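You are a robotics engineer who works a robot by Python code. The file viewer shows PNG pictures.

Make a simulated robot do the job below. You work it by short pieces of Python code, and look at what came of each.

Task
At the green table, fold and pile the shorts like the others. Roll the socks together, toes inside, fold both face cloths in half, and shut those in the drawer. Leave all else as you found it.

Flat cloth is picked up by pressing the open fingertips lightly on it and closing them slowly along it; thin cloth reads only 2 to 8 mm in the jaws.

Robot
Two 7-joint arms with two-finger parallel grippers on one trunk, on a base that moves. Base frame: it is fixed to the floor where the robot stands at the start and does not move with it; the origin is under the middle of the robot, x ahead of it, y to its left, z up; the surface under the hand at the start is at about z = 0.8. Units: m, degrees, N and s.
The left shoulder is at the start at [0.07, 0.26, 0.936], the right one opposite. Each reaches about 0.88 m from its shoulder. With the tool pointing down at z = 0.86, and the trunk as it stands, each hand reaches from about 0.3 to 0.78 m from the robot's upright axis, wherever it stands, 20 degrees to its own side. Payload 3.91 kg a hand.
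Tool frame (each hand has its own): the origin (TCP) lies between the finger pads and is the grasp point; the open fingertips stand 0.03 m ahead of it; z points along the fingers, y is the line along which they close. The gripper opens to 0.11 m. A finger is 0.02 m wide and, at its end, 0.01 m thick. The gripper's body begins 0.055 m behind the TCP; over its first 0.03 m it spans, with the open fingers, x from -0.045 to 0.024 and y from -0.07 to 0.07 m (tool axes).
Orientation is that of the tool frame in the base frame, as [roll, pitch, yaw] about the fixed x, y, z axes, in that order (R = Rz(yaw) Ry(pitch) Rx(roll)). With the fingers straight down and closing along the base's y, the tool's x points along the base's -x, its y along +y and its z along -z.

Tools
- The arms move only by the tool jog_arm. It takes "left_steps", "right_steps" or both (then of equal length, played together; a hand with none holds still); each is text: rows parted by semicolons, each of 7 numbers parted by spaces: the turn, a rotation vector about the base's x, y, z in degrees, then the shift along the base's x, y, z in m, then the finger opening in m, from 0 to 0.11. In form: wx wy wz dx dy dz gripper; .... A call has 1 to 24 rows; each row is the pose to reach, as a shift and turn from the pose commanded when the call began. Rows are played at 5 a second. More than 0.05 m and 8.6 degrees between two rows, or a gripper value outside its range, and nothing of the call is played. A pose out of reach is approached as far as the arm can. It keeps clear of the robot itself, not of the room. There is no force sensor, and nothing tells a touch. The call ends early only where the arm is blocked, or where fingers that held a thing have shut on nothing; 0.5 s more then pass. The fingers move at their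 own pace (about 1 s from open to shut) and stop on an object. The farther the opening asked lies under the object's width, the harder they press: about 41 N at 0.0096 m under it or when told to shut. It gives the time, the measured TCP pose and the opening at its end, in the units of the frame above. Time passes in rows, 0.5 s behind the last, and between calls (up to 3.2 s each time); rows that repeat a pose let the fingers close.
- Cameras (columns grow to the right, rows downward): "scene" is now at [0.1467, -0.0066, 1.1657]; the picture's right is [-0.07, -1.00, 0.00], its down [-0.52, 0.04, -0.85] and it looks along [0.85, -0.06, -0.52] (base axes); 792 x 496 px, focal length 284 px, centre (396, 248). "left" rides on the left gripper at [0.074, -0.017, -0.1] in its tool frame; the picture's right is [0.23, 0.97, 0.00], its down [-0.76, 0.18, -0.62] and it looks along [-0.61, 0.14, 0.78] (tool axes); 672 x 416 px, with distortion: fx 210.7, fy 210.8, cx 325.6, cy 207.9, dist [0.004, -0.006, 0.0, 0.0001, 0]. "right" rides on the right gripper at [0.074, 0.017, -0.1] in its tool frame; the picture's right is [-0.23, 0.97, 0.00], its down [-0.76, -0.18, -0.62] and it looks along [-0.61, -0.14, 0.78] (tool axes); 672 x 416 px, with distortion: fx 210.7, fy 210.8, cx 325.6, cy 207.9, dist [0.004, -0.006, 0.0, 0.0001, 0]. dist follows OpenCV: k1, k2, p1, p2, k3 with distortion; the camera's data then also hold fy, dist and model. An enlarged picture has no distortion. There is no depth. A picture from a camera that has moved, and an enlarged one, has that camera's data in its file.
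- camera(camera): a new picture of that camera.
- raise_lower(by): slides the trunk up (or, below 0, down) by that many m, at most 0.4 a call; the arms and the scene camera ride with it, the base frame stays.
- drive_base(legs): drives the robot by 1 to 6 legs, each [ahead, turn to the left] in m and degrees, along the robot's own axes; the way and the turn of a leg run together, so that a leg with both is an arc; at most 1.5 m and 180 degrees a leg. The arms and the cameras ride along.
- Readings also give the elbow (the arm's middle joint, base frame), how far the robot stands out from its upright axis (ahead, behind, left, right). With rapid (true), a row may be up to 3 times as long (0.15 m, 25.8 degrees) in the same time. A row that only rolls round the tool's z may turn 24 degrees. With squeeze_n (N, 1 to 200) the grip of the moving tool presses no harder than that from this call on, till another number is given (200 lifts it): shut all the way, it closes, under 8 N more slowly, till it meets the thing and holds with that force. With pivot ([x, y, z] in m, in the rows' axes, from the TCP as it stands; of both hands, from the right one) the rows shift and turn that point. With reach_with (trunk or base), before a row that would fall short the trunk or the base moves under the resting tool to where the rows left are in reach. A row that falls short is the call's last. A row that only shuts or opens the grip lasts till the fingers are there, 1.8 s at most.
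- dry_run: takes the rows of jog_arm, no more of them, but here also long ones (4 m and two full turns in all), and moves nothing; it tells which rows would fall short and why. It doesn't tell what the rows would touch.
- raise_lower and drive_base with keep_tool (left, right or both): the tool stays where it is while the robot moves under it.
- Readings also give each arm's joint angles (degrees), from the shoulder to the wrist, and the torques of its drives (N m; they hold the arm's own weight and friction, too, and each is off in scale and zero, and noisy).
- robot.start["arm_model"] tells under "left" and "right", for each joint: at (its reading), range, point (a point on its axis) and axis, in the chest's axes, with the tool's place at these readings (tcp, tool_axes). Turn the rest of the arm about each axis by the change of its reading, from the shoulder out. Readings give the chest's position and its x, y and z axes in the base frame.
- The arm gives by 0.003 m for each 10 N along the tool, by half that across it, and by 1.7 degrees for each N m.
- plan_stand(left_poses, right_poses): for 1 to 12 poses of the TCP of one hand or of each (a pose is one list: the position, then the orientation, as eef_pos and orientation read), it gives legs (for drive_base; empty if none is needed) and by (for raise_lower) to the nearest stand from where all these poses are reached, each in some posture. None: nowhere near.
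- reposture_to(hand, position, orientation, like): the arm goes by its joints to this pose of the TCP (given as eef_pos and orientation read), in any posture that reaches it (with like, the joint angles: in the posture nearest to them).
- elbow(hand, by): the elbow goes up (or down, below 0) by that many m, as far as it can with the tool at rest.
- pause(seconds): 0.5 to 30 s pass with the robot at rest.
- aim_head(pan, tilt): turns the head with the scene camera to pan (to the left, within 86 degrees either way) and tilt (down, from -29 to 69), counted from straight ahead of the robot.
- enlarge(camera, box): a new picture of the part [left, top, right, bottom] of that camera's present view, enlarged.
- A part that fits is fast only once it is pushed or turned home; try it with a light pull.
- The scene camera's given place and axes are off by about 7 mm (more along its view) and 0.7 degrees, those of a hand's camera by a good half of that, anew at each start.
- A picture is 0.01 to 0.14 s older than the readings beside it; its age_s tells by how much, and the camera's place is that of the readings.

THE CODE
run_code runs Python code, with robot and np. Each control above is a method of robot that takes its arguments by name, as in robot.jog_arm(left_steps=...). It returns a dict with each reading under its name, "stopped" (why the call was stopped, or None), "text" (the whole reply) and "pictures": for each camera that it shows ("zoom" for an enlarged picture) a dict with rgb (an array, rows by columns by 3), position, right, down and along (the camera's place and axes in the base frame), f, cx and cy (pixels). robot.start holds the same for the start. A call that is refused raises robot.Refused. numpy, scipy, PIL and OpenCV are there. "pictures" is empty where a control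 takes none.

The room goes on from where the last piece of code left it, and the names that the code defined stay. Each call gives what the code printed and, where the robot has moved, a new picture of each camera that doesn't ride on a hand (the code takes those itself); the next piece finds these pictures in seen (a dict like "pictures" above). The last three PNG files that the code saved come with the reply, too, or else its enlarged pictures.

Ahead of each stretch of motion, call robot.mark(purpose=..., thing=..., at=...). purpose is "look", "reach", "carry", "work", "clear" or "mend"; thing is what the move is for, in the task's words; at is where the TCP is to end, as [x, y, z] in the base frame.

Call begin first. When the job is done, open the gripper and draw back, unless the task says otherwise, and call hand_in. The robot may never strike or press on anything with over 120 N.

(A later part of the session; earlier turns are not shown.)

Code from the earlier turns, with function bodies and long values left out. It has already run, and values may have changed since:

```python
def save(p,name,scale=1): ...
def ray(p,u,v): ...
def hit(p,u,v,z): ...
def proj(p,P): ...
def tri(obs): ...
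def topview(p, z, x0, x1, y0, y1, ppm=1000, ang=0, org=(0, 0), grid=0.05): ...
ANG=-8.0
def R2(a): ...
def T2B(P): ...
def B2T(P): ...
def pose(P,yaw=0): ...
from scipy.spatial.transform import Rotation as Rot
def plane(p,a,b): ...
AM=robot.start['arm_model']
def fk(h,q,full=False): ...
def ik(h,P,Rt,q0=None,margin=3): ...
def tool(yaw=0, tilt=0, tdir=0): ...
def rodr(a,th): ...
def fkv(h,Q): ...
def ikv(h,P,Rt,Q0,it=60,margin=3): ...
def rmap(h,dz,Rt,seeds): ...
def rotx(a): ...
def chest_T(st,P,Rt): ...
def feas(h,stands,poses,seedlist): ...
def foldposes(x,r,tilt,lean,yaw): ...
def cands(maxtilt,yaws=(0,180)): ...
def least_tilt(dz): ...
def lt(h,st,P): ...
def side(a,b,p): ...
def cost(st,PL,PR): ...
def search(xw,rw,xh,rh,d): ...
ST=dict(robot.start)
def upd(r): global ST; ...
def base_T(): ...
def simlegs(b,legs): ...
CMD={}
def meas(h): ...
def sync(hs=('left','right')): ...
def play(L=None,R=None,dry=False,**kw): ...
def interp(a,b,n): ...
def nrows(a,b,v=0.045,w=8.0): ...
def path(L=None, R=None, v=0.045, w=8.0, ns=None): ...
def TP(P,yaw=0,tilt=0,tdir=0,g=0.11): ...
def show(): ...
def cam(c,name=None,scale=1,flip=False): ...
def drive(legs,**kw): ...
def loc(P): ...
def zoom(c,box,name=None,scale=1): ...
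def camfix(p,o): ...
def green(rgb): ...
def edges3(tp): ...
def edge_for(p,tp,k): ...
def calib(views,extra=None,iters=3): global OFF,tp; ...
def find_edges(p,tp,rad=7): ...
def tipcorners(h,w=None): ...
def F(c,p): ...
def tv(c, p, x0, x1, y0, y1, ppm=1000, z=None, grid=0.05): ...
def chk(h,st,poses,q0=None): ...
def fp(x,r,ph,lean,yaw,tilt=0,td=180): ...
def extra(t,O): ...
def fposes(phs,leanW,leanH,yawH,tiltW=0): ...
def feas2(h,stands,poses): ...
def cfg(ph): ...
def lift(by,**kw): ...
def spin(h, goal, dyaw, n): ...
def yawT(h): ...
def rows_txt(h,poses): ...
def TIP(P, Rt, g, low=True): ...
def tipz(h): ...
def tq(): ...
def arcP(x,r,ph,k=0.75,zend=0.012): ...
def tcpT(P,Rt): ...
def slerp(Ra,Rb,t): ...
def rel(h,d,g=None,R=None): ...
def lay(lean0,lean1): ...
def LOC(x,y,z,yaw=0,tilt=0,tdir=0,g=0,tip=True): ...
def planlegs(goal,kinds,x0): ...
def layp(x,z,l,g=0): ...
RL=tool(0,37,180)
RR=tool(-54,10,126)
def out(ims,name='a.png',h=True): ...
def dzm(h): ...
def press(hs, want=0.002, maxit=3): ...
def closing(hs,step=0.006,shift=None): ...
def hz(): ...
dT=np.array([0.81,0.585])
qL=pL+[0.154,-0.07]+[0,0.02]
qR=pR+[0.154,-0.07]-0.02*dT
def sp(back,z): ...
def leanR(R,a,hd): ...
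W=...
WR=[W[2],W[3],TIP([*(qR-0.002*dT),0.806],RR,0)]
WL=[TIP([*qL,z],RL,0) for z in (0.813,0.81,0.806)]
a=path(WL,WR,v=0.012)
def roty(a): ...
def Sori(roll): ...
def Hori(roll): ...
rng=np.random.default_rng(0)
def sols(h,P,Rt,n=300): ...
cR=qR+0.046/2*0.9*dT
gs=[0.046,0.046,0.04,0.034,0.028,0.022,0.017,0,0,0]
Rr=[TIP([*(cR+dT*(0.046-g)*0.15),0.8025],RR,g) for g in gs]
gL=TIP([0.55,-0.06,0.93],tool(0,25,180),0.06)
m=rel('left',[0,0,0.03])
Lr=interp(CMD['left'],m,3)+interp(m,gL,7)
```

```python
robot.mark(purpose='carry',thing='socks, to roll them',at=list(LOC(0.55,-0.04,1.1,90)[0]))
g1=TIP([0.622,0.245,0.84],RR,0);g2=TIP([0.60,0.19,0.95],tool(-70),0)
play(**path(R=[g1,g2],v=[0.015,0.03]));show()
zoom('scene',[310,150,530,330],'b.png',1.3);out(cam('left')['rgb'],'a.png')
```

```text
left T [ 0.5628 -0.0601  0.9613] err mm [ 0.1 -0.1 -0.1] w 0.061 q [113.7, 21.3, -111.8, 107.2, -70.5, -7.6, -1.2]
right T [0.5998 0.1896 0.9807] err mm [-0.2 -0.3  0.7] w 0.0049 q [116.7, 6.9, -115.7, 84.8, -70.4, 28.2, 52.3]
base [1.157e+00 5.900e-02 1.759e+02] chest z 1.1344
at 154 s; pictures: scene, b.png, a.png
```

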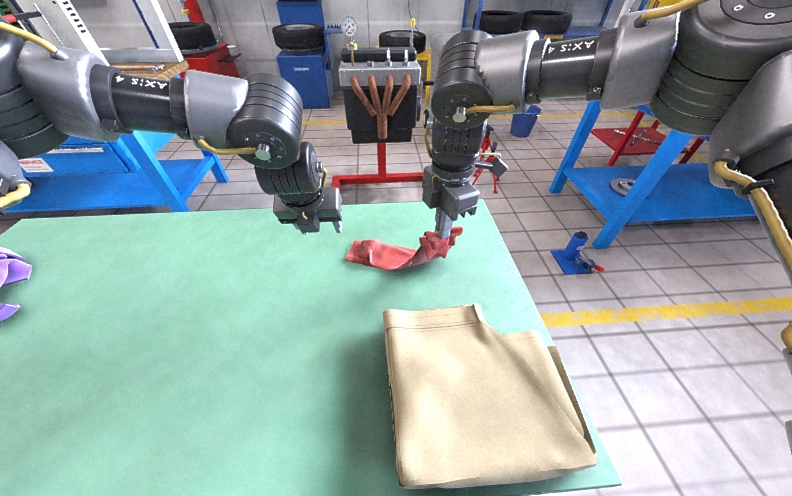

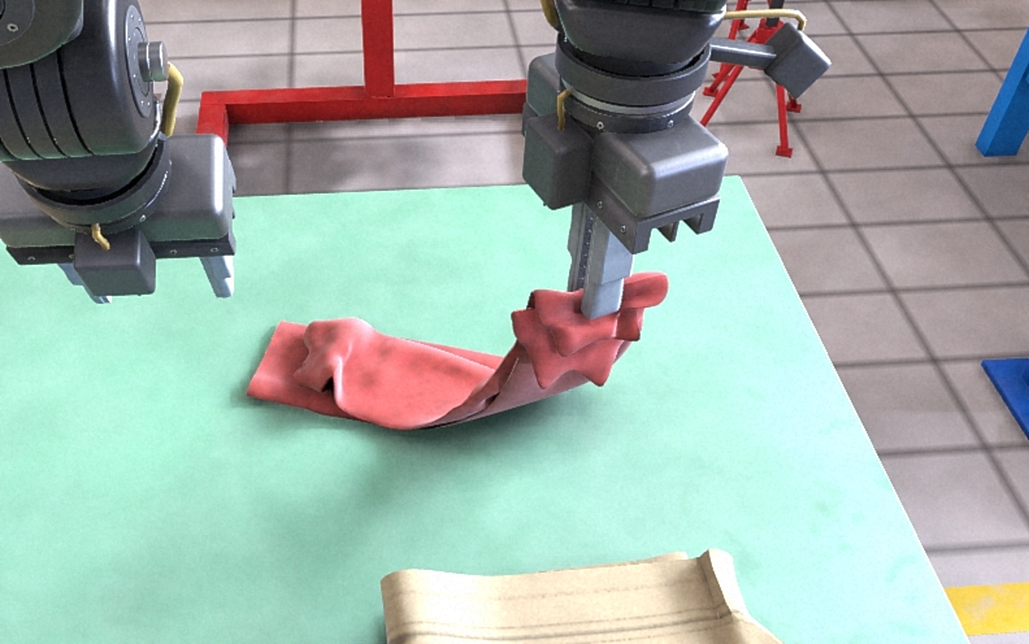

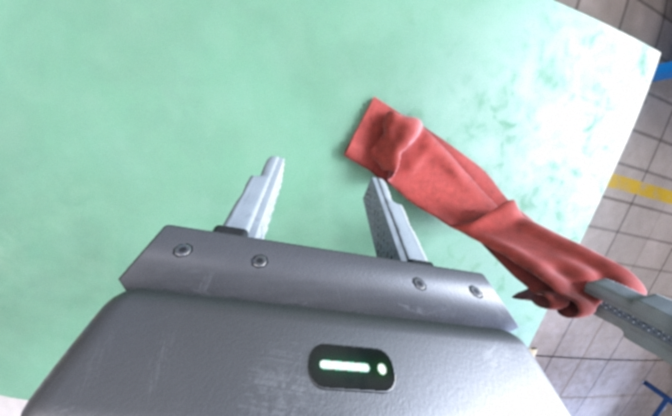

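```python
def LP(x,y,z,Rl,g):
    b=base_T();return [T2B(np.array([b[0],b[1],0])+R2(b[2])@[x,y,z]),R2(ANG+b[2])@Rl,g]
def toloc(P):
    b=base_T();return (B2T(P)-[b[0],b[1],0])@R2(b[2])
gR=LP(0.53,-0.03,1.125,tool(90),0);gL=LP(0.53,0.14,1.075,Sori(180),0.06)
mL=interp(CMD['left'],gL,2)[0];mL[0]=mL[0]+R2(ANG+base_T()[2])@[0,0.05,0.01];mR=interp(CMD['right'],gR,2)[0]
a=path([mL,gL],[mR,gR]);t=play(**a,dry=True);print(t)
assert 'fall short:' not in t
robot.mark(purpose='carry',thing='socks, to roll them',at=list(gR[0]+[0,0,0.16]))
play(**a);lift(0.16);show()
zoom('scene',[280,60,520,330],'b.png',1.6);out([cam('left')['rgb'],cam('right')['rgb']],'a.png')
```

```text
every row is in reach
left T [ 0.6172 -0.0431  1.2337] err mm [0. 0. 0.] w 0.061 q [63.9, 51.5, -58.0, 105.2, -24.8, 38.0, 74.0]
right T [0.6306 0.1263 1.2846] err mm [0. 0. 0.] w 0.0049 q [135.1, -3.1, -118.6, 78.0, -70.4, 50.3, 77.8]
base [1.157e+00 5.900e-02 1.759e+02] chest z 1.2947
at 162 s; pictures: scene, b.png, a.png
```

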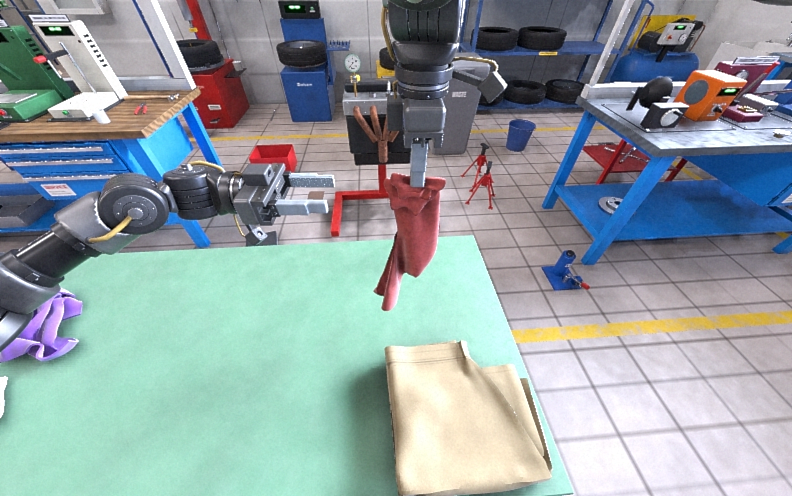

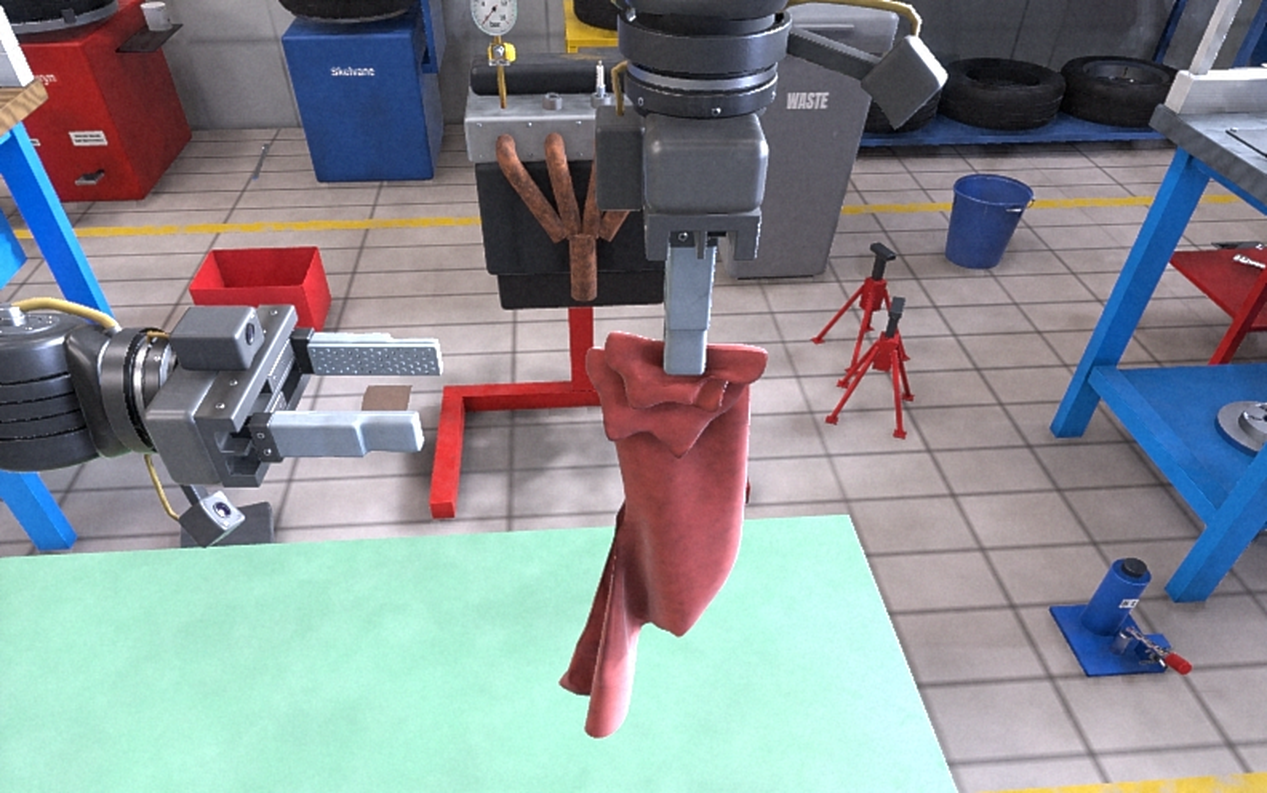

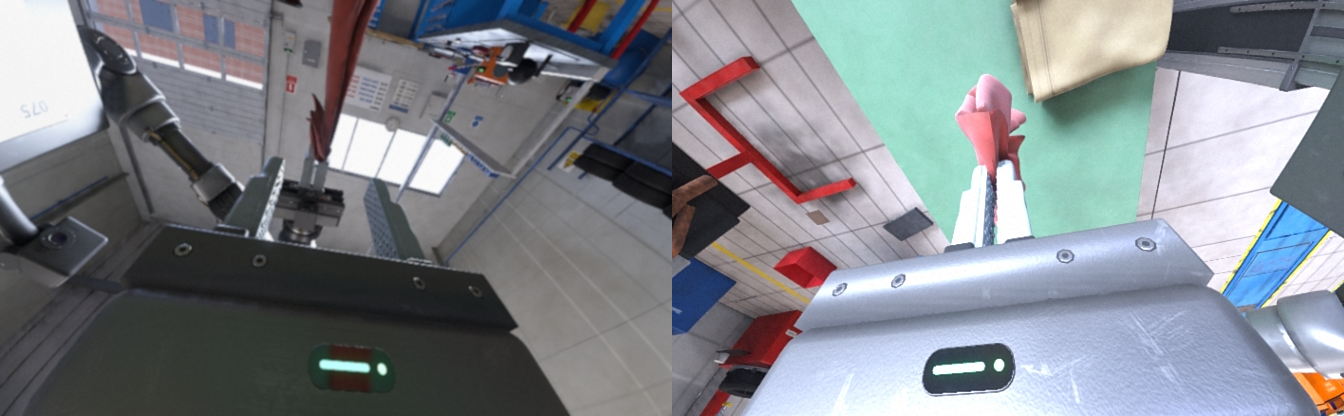

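```python
zS=1.239;yS=-0.012
gS=LP(0.529,yS,zS,Sori(180),0.07)
a=path(L=[LP(0.529,0.06,zS,Sori(180),0.07),gS],v=[0.04,0.02]);print(play(**a,dry=True))
Lr=[gS]+[LP(0.529,yS,zS,Sori(r),0) for r in np.arange(200,481,20)]
def rows_txt(h,poses):
    P0,R0,_=CMD[h];prev=np.zeros(3);o=[]
    for P,R,g in poses:
        w=Rot.from_matrix(R@R0.T).as_rotvec(degrees=True);n=np.linalg.norm(w)
        if n>1e-6:
            w2=w-w/n*360
            if np.linalg.norm(w2-prev)<np.linalg.norm(w-prev): w=w2
        prev=w;o.append('%.3f %.3f %.3f %.5f %.5f %.5f %.4f'%(*w,*(P-P0),g))
    return '; '.join(o)
print(play(L=[LP(0.529,0.08,zS,Sori(r),0) for r in np.arange(180,481,20)],dry=True))
```

```text
every row is in reach
left hand would fall short: row 15, 16 (row 15: joint 3, 7 at its end (1 is at the shoulder); short by 0.002 m and 9.0 degrees; another posture of the arm reaches the last pose; with reach_with the robot looks for a place from which the rows are in reach)
at 162 s; pictures: scene
```

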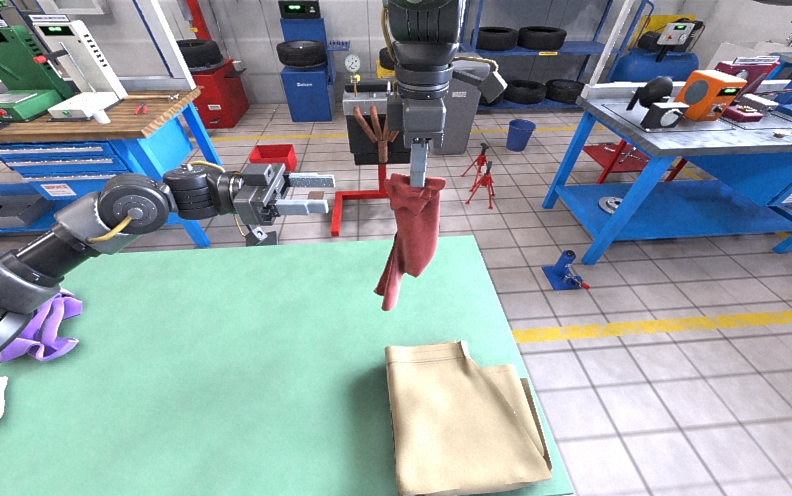

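```python
robot.mark(purpose='reach',thing='socks: toes between the left fingers',at=list(gS[0]))
a=path(L=[LP(0.529,0.06,zS,Sori(180),0.07),gS],v=[0.04,0.02])
a['L']+=[LP(0.529,yS,zS,Sori(180),g) for g in (0.055,0.04,0.028,0.018,0,0,0)]
play(**a);show()
zoom('scene',[330,120,490,320],'b.png',1.6);out([cam('left')['rgb'],cam('right')['rgb']],'a.png')
```

```text
left T [0.6312 0.1084 1.2396] err mm [ 1.  -0.2  0.6] w 0.007 q [66.9, 33.0, -61.7, 105.9, -24.7, 18.1, 74.9]
right T [0.6317 0.1262 1.2855] err mm [ 1.1 -0.2  0.9] w 0.0051 q [135.2, -3.1, -118.7, 77.9, -70.4, 50.5, 77.6]
base [1.157e+00 5.900e-02 1.759e+02] chest z 1.2946
at 172 s; pictures: scene, b.png, a.png
```

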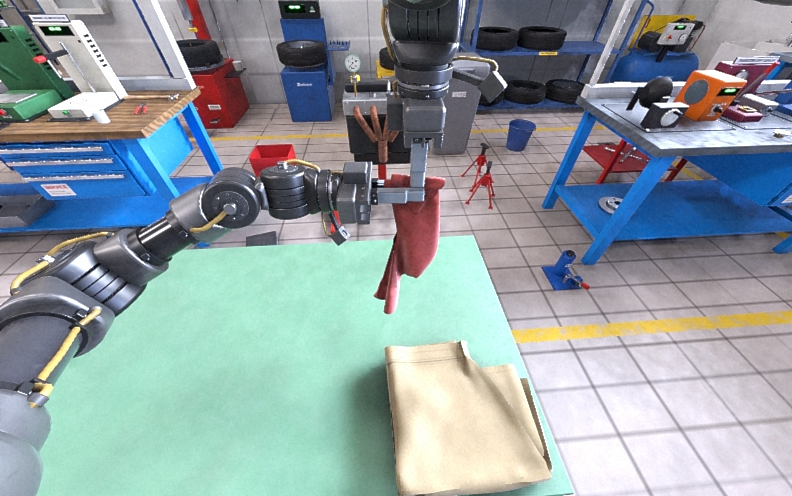

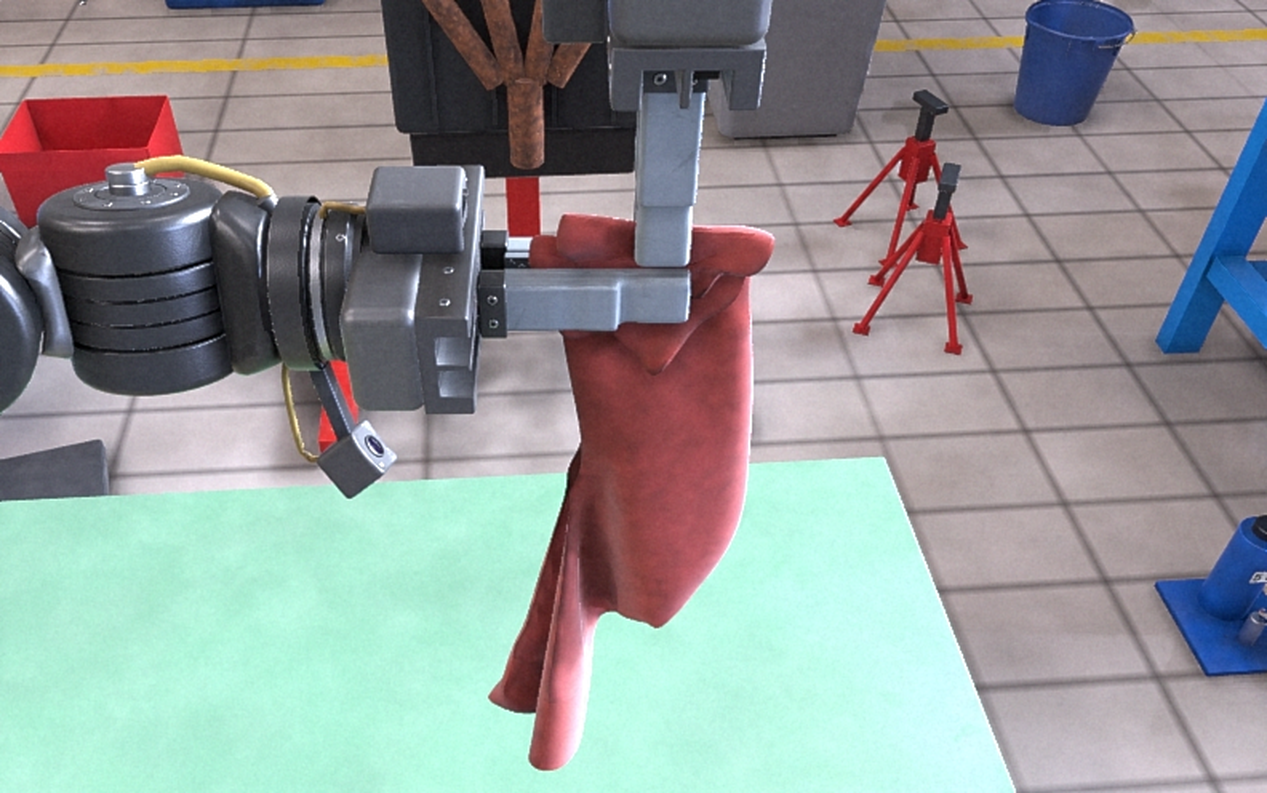

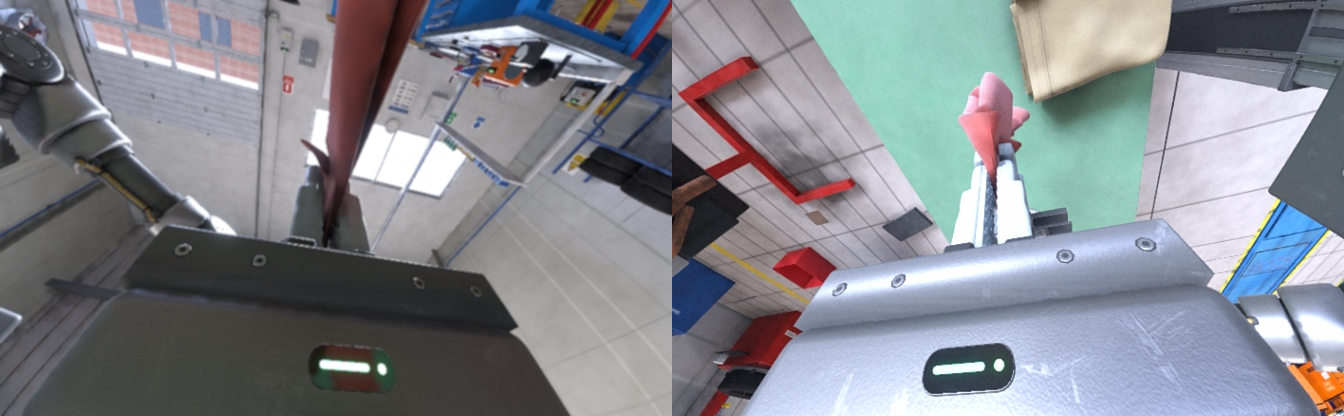

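```python
robot.mark(purpose='clear',thing='socks: right hand off the toes',at=list(LP(0.53,-0.10,1.33,tool(90),0)[0]))
play(**path(R=[LP(0.53,-0.03,1.287,tool(90),0.025),LP(0.53,-0.04,1.315,tool(90),0.03),LP(0.53,-0.11,1.325,tool(90),0.05)],ns=[3,1,2]))
n=22;ts=np.arange(1,n+1)/n
Lr=[LP(0.529,yS,zS,Sori(180+266*t),0) for t in ts]
def sm(t): t=np.clip(t,0,1);return t*t*(3-2*t)
Rr=[LP(0.53,-0.11-0.06*np.sin(np.pi*min(t*1.2,1)/2),1.325-0.27*sm(t),rotx(-90*(1-sm(t*1.25)))@Hori(180*(1-t)),0.05+0.04*t) for t in ts]
t=play(Lr,Rr,dry=True);print(t)
assert 'fall short:' not in t
robot.mark(purpose='work',thing='socks: roll from the toes',at=list(Lr[-1][0]))
play(Lr,Rr,rapid=True);show()
zoom('scene',[330,130,490,320],'b.png',1.6);out([cam('left')['rgb'],cam('right')['rgb']],'a.png')
```

```text
every row is in reach
left T [0.6316 0.1096 1.2401] err mm [1.6 0.9 1.1] w 0.007 q [102.6, 31.1, -124.2, 105.6, 30.4, 17.6, -172.3]
right T [0.6405 0.2668 1.0557] err mm [0.2 0.7 0.7] w 0.0882 q [80.1, 46.5, -126.1, 89.5, 36.0, 47.1, -99.5]
base [1.157e+00 5.900e-02 1.759e+02] chest z 1.2938
at 180 s; pictures: scene, b.png, a.png
```

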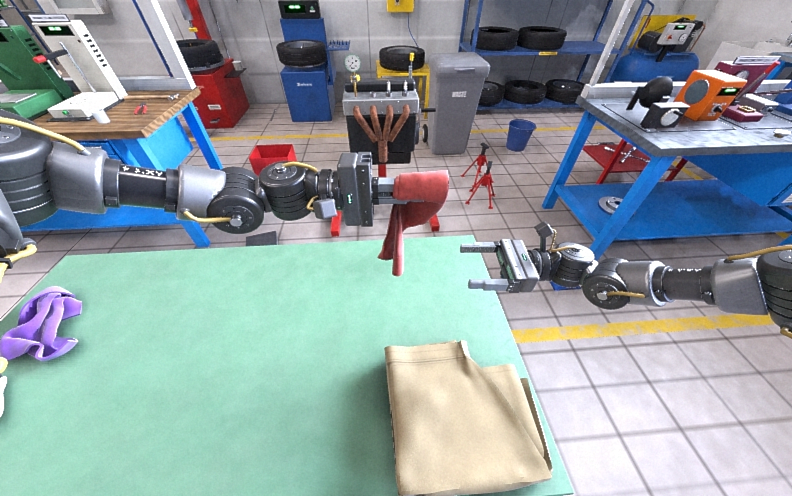

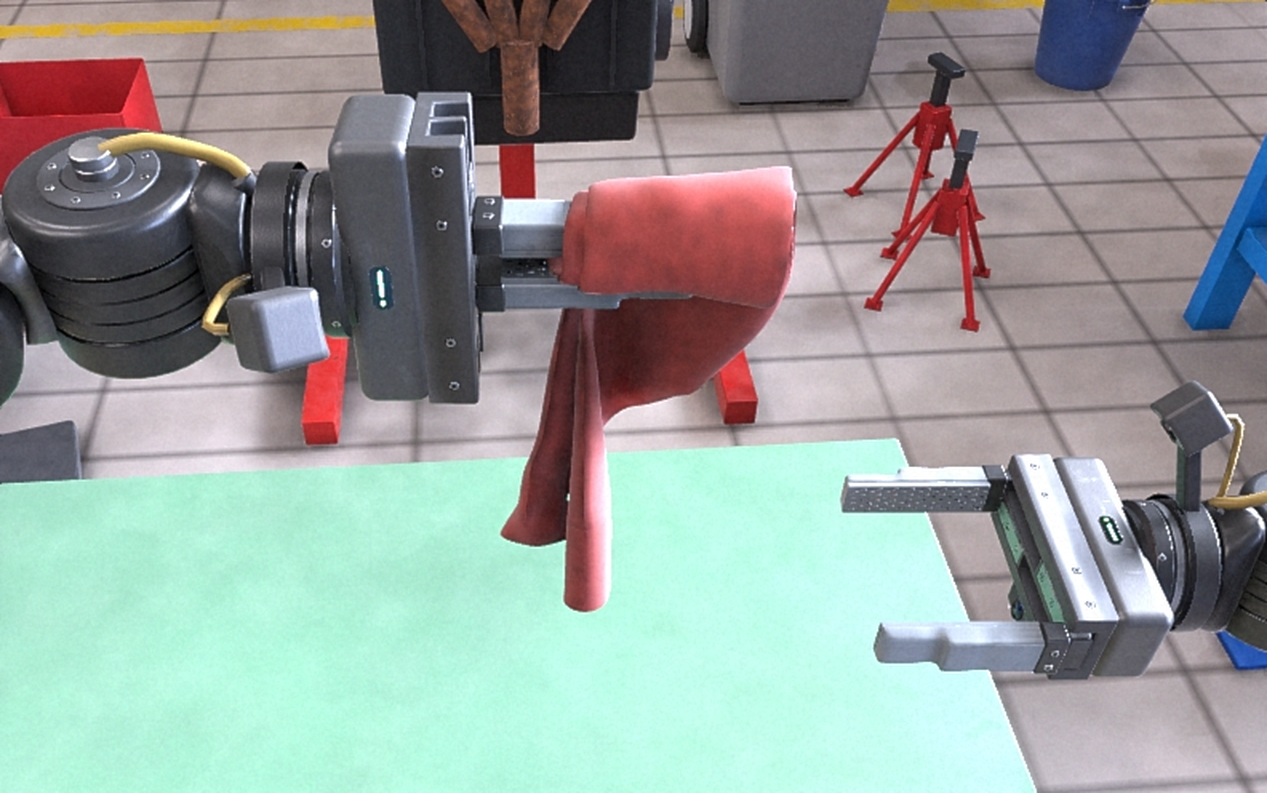

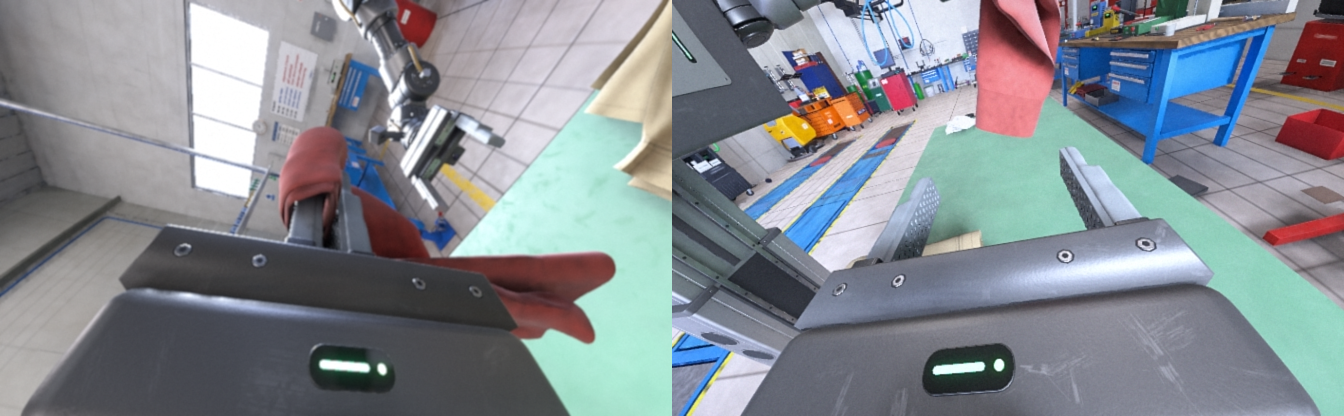

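```python
Zs=zoom('scene',[350,190,450,290],'b.png');Zr=zoom('right',[240,0,440,160]);Zl=zoom('left',[430,220,650,370]);out([Zr['rgb'],Zl['rgb']],'a.png')
HR=cam('right');HL=cam('left');S=cam('scene')
X,res=tri([(F('right',HR),303,127),(F('scene',S),397,276)]);print('near corner',toloc(X).round(3),res)
X,res=tri([(F('right',HR),303,127),(F('left',HL),613,266)]);print('near corner',toloc(X).round(3),res)
b=base_T()
def hity(c,p,u,v,y):
    p=F(c,p);o=toloc(p['position']);d=toloc(p['position']+ray(p,u,v))-o;return (o+d*(y-o[1])/d[1]).round(3)
print(hity('right',HR,361,138,0.0),hity('right',HR,303,127,0.0),hity('right',HR,378,55,0.0))
for uv in ((378,257),(388,259)):
    X,res=tri([(F('left',HL),590,338),(F('scene',S),*uv)]);print('other',toloc(X).round(3),res)
for x in (0.42,0.48):
  for psi in (-25,-35,-45):
    q,e,a=ikv('left',np.array([[x,0.0,-0.055]]),(R2(psi)@Sori(440))[None],np.array([ST['left_joint angles']]))
    q2,e2,a2=ikv('right',np.array([[x+0.03,-0.01,-0.2]]),(R2(-psi)@Hori(0))[None],np.array([ST['right_joint angles']]))
    print(x,psi,q.round(0),e.round(3),a.round(0),q2.round(0),e2.round(3),a2.round(0))
```

```text
near corner [0.504 0.    1.052] [0.0001 0.0001]
near corner [ 5.060e-01 -1.000e-03  1.052e+00] [0.0017 0.0017]
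[0.573 0.    1.021] [0.504 0.    1.052] [0.602 0.    1.104]
other [0.535 0.037 1.078] [0.0028 0.0028]
other [0.555 0.022 1.044] [0.0038 0.0038]
0.42 -25 [[ 103.   31. -126.  111.   31.   39. -168.]] [0.] [0.] [[  86.   28. -126.   95.   30.   48. -100.]] [0.] [0.]
0.42 -35 [[ 101.   28. -123.  103.   34.   51. -164.]] [0.] [0.] [[  84.   24. -124.   87.   30.   61.  -97.]] [0.] [0.]
0.42 -45 [[  98.   24. -119.   96.   36.   64. -160.]] [0.] [0.] [[  83.   20. -121.   79.   30.   74.  -94.]] [0.] [0.]
0.48 -25 [[ 100.   28. -122.   96.   34.   48. -162.]] [0.] [0.] [[  82.   24. -120.   80.   31.   58.  -93.]] [0.] [0.]
0.48 -35 [[  96.   25. -118.   88.   36.   61. -157.]] [0.] [0.] [[  79.   20. -116.   70.   32.   73.  -90.]] [0.] [0.]
0.48 -45 [[  91.   21. -111.   79.   38.   75. -151.]] [0.] [0.] [[  76.   15. -111.   60.   31.   88.  -86.]] [0.] [0.]
at 180 s; pictures: b.png, a.png
```

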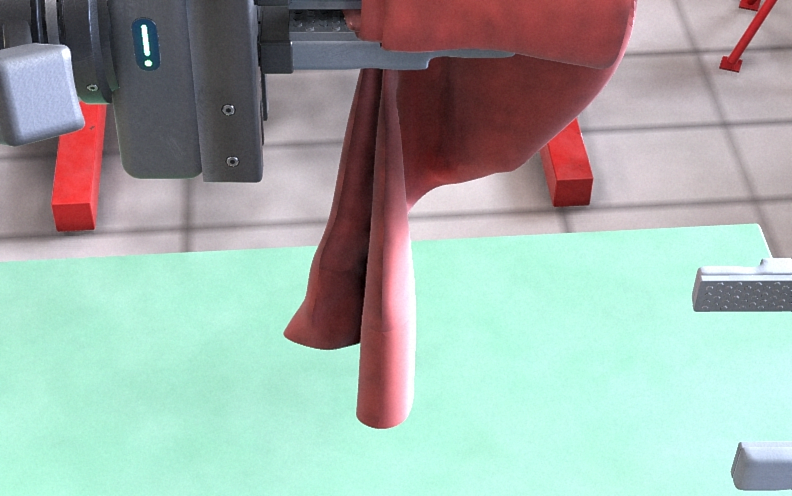

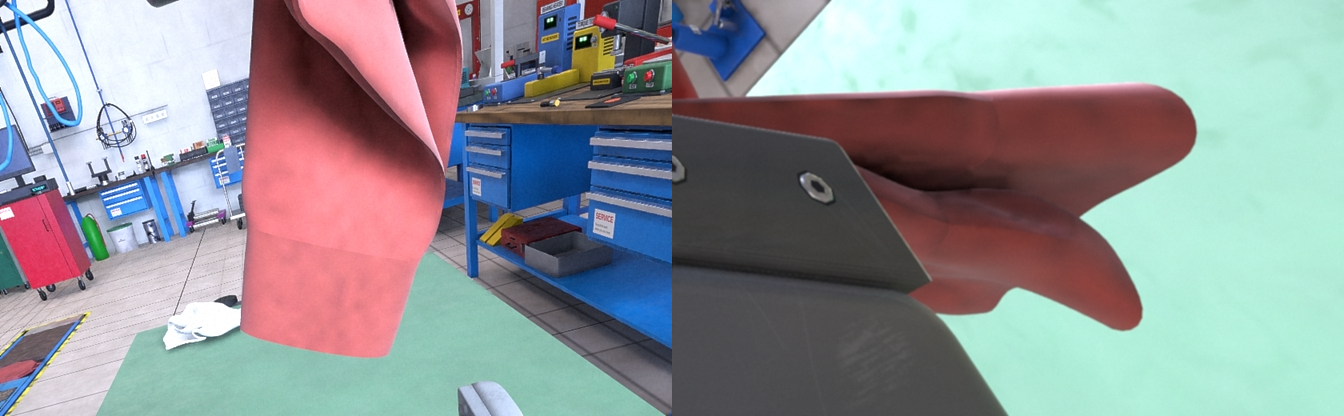

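```python
def dirv(a): return np.array([np.cos(np.radians(a)),np.sin(np.radians(a))])
cH=np.array([0.50,-0.006]);RH=R2(40)@Hori(0)
gS=LP(0.47,yS,zS,R2(-40)@Sori(440),0);gH=LP(*(cH-0.10*dirv(130)),1.075,RH,0.085)
a=path([gS],[gH],w=4);t=play(a['L']+[gS],a['R']+[LP(*cH,1.075,RH,0.085)],dry=True);print(t)
assert 'fall short:' not in t
robot.mark(purpose='reach',thing='socks: cuffs',at=list(LP(*cH,1.075,RH,0)[0]))
play(**a);show()
HR=cam('right');S=cam('scene');zoom('scene',[320,140,500,340],'b.png',1.5);out([cam('left')['rgb'],HR['rgb']],'a.png')
```

```text
every row is in reach
left T [0.6901 0.1054 1.2402] err mm [1.2 0.9 1.2] w 0.007 q [94.8, 22.6, -114.7, 87.0, 34.3, 64.9, -157.2]
right T [0.5996 0.1819 1.0756] err mm [-0.3  0.5  0.6] w 0.0852 q [71.8, 17.0, -102.4, 44.7, 26.2, 100.8, -88.4]
base [1.157e+00 5.900e-02 1.759e+02] chest z 1.2939
at 184 s; pictures: scene, b.png, a.png
```

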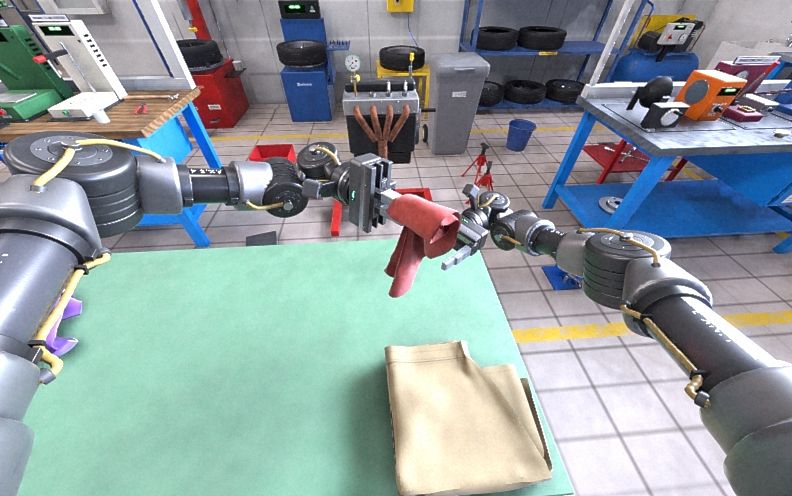

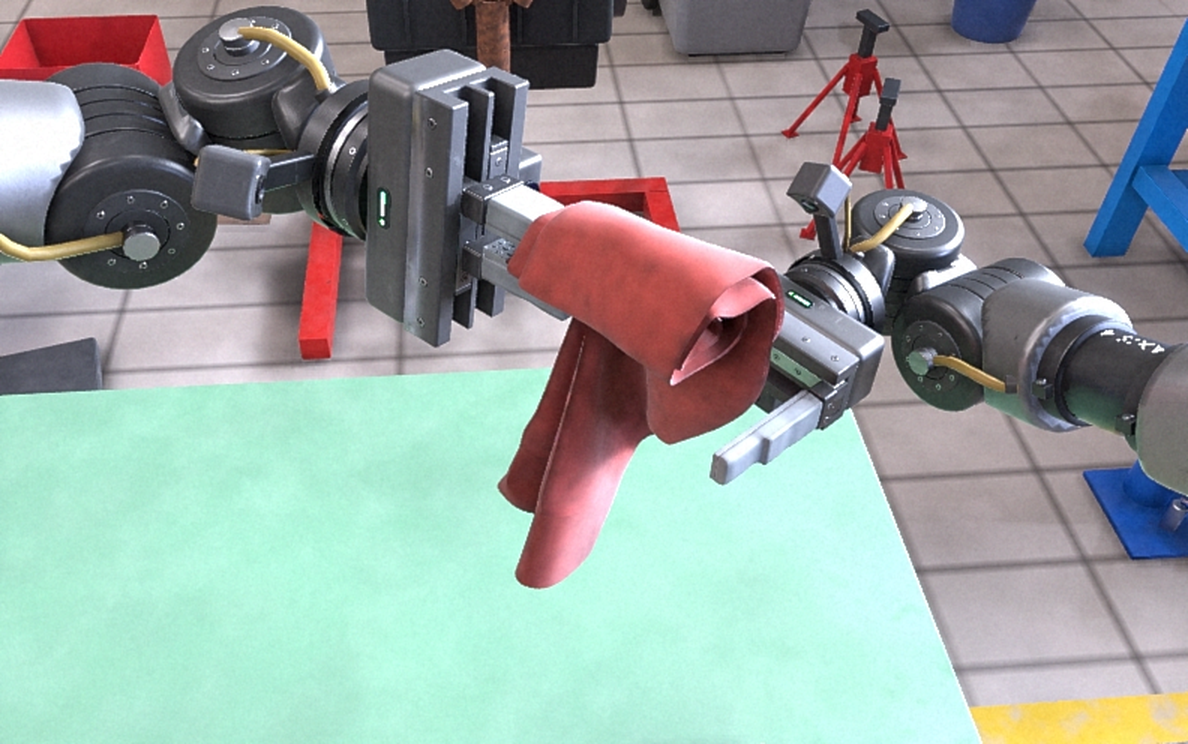

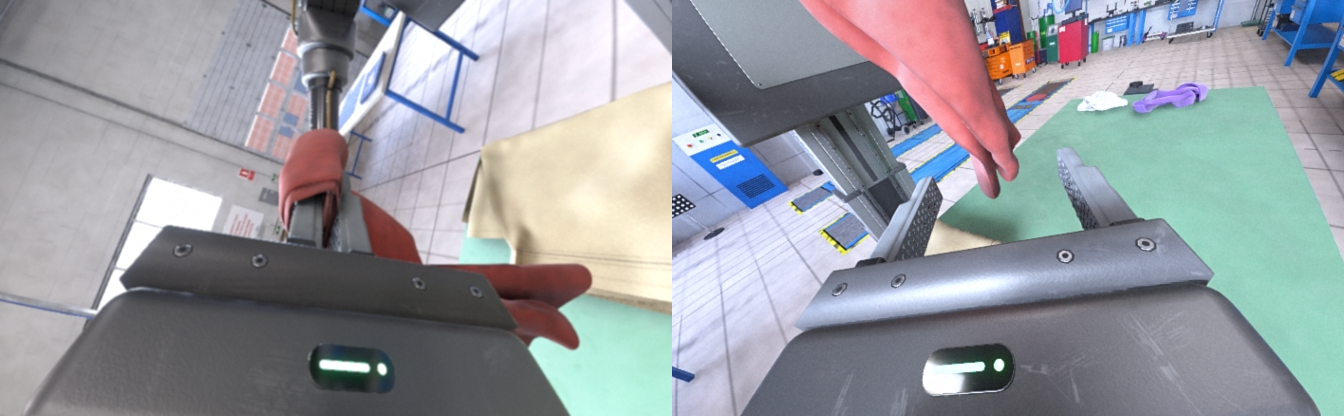

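```python
c2=cH+0.008*dirv(130)
a=path(R=[LP(*c2,1.076,RH,0.085)],v=0.022)
a['R']+=[LP(*c2,1.076,RH,g) for g in (0.065,0.048,0.032,0.018,0,0,0)]
play(**a);show()
zoom('scene',[320,140,500,340],'b.png',1.5);out([cam('left')['rgb'],cam('right')['rgb']],'a.png')
```

```text
left T [0.6905 0.1059 1.2404] err mm [1.7 1.4 1.4] w 0.007 q [94.8, 22.6, -114.7, 87.0, 34.3, 64.9, -157.2]
right T [0.6634 0.0943 1.0765] err mm [0.2 0.3 0.5] w 0.0043 q [77.8, 16.7, -117.9, 67.2, 35.1, 76.7, -87.7]
base [1.157e+00 5.900e-02 1.759e+02] chest z 1.2938
at 188 s; pictures: scene, b.png, a.png
```

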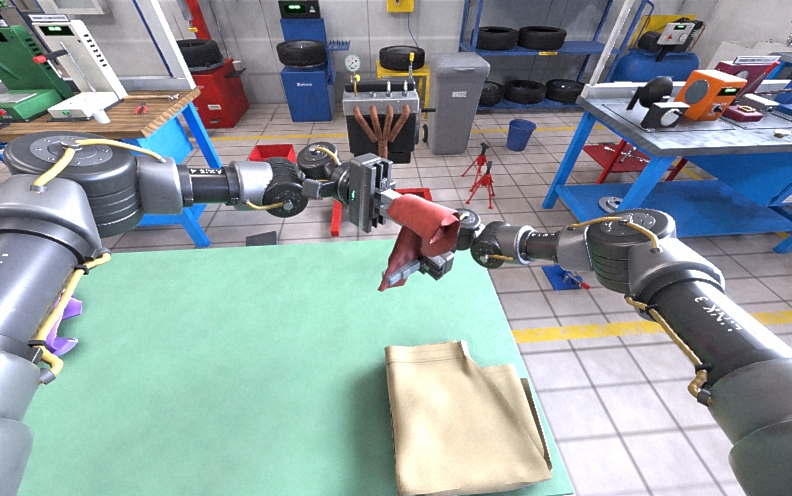

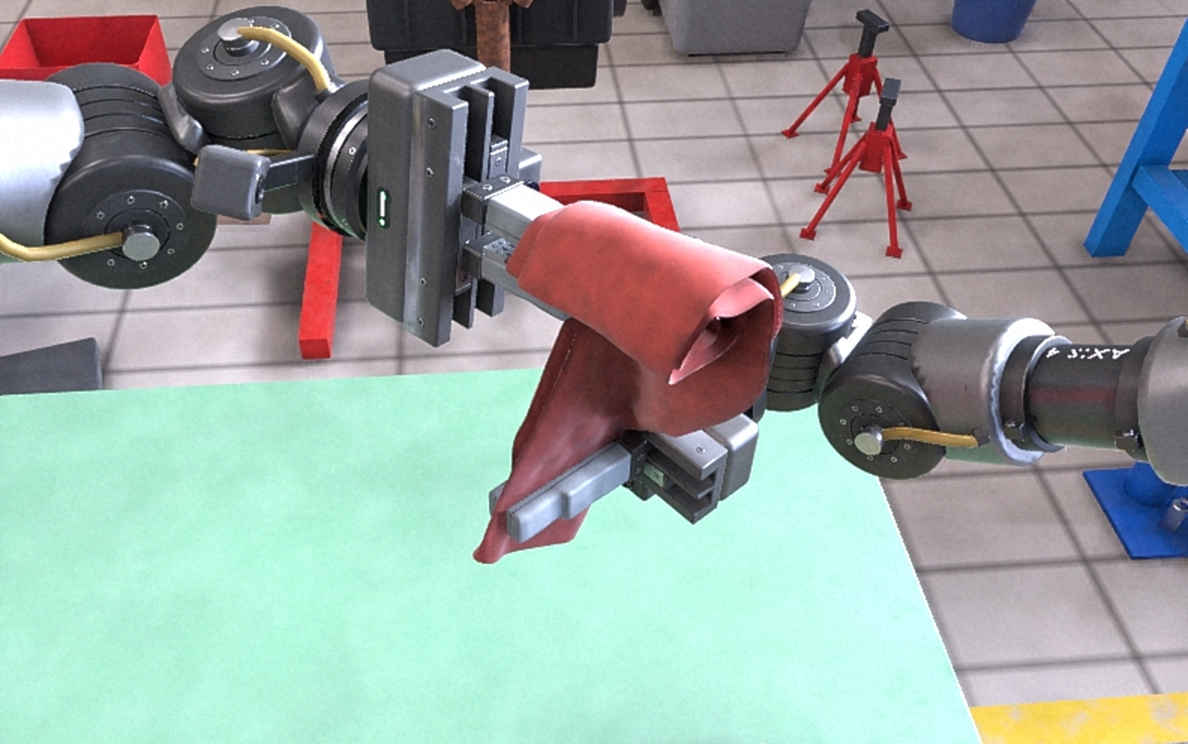

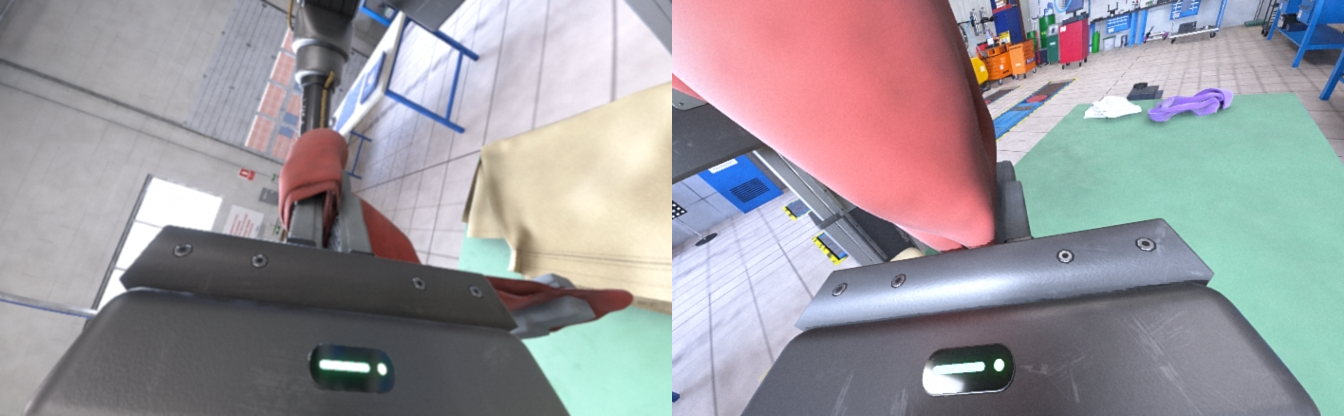

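```python
xS=0.53
def orb(th,l0=0.158,rc=0.0205,y=-0.028,g=0,lag=0,rr=None):
    t=np.radians(th);l=l0-rc*t;r=rc if rr is None else rr
    return LP(xS+r*np.cos(t)-l*np.sin(t),y,zS-r*np.sin(t)-l*np.cos(t),Hori(th-lag),g)
gS=LP(xS,yS,zS,Sori(444),0)
a=path([gS],[orb(8,rr=0.014)],w=5)
for th in np.arange(16,137,8): a['L'].append(gS);a['R'].append(orb(th))
full=dict(L=a['L']+[gS]*19,R=a['R']+[orb(th,lag=max(0,(th-200)*0.4)) for th in np.arange(144,289,8)])
t=play(**full,dry=True);print(t)
assert 'fall short:' not in t
robot.mark(purpose='work',thing='socks: wind the legs round the roll',at=list(orb(288)[0]))
play(**a);show()
zoom('scene',[320,110,520,290],'b.png',1.5);out([cam('left')['rgb'],cam('right')['rgb']],'a.png')
```

```text
every row is in reach
left T [0.6307 0.1099 1.2408] err mm [1.8 1.1 1.8] w 0.007 q [102.5, 31.1, -123.7, 105.2, 29.8, 18.2, -170.3]
right T [0.7213 0.1189 1.304 ] err mm [0.7 0.8 0.6] w 0.0043 q [104.7, 45.3, -110.0, 126.2, 14.3, 11.0, 48.9]
base [1.157e+00 5.900e-02 1.759e+02] chest z 1.2937
at 196 s; pictures: scene, b.png, a.png
```

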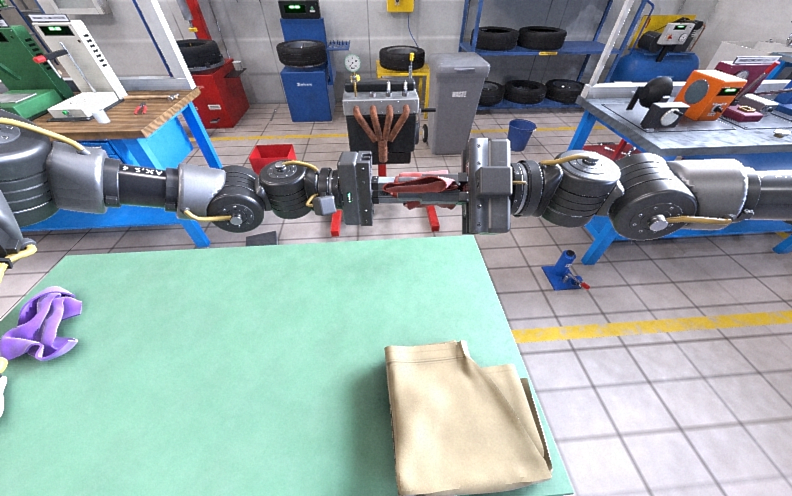

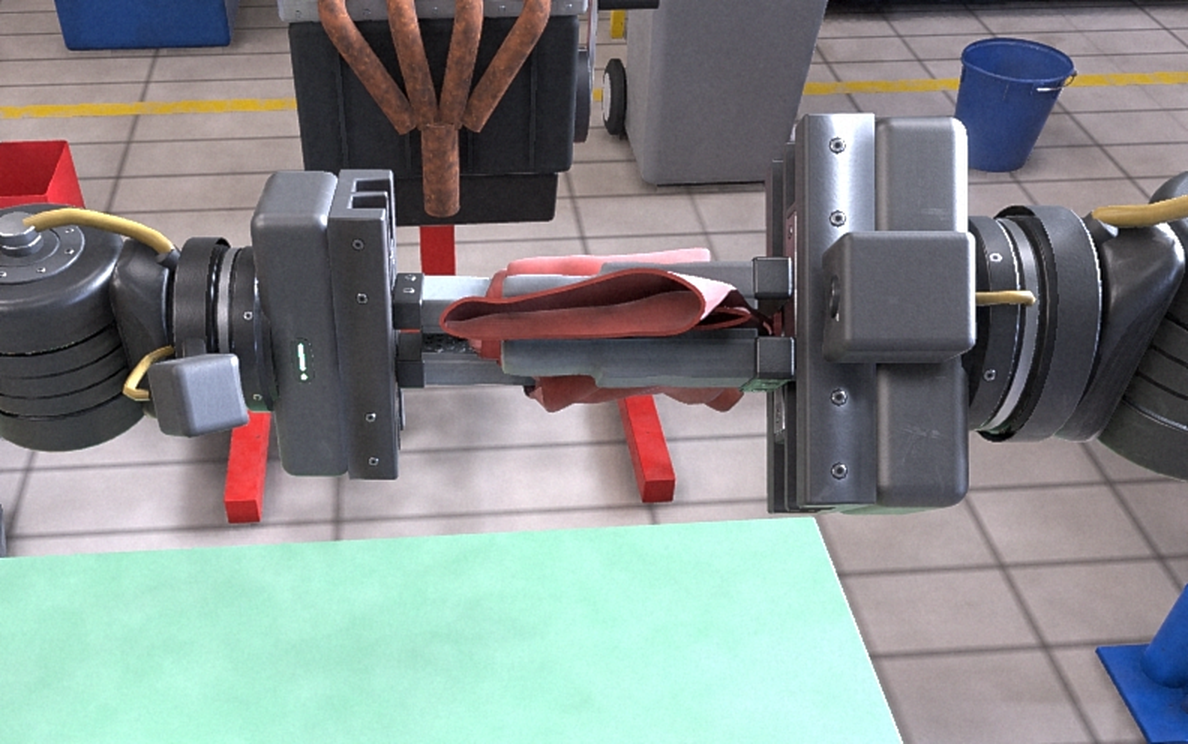

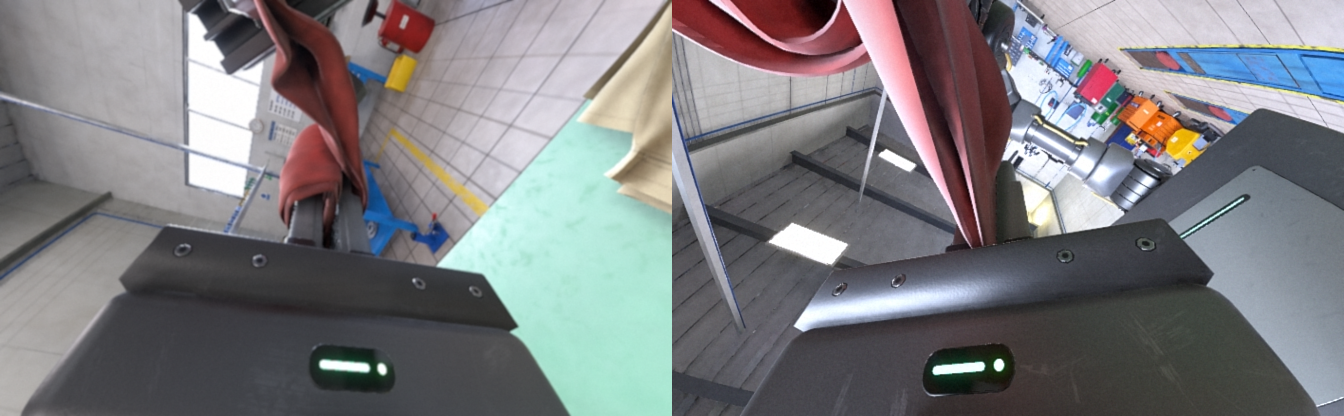

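```python
Rr=[orb(th,l0=0.158+0.006*min(1,(th-136)/40),y=-0.028+0.005*min(1,(th-136)/40),lag=max(0,(th-200)*0.4)) for th in np.arange(144,289,8)]
t=play(R=Rr,dry=True);print(t)
assert 'fall short:' not in t
play(R=Rr);show();tq()
zoom('scene',[340,140,500,240],'b.png',1.5);out([cam('left')['rgb'],cam('right')['rgb']],'a.png')
```

```text
every row is in reach
left T [0.6281 0.1092 1.2369] err mm [-0.9  0.8 -2.1] w 0.007 q [102.4, 31.1, -123.9, 105.0, 29.4, 17.9, -170.0]
right T [0.5677 0.1243 1.2427] err mm [ 2.  -0.1  3. ] w 0.0043 q [87.3, 34.9, -96.0, 91.6, 6.3, 33.5, 160.4]
base [1.157e+00 5.900e-02 1.759e+02] chest z 1.2941
    left tipz 1.222 dz mm -2.1 tq [25.63, -3.35, 10.46, 0.97, 4.02, 1.41, -0.43]
    right tipz 1.2283 dz mm 3.0 tq [17.43, 2.71, 6.65, -3.23, 0.55, -1.12, -0.14]
at 204 s; pictures: scene, b.png, a.png
```

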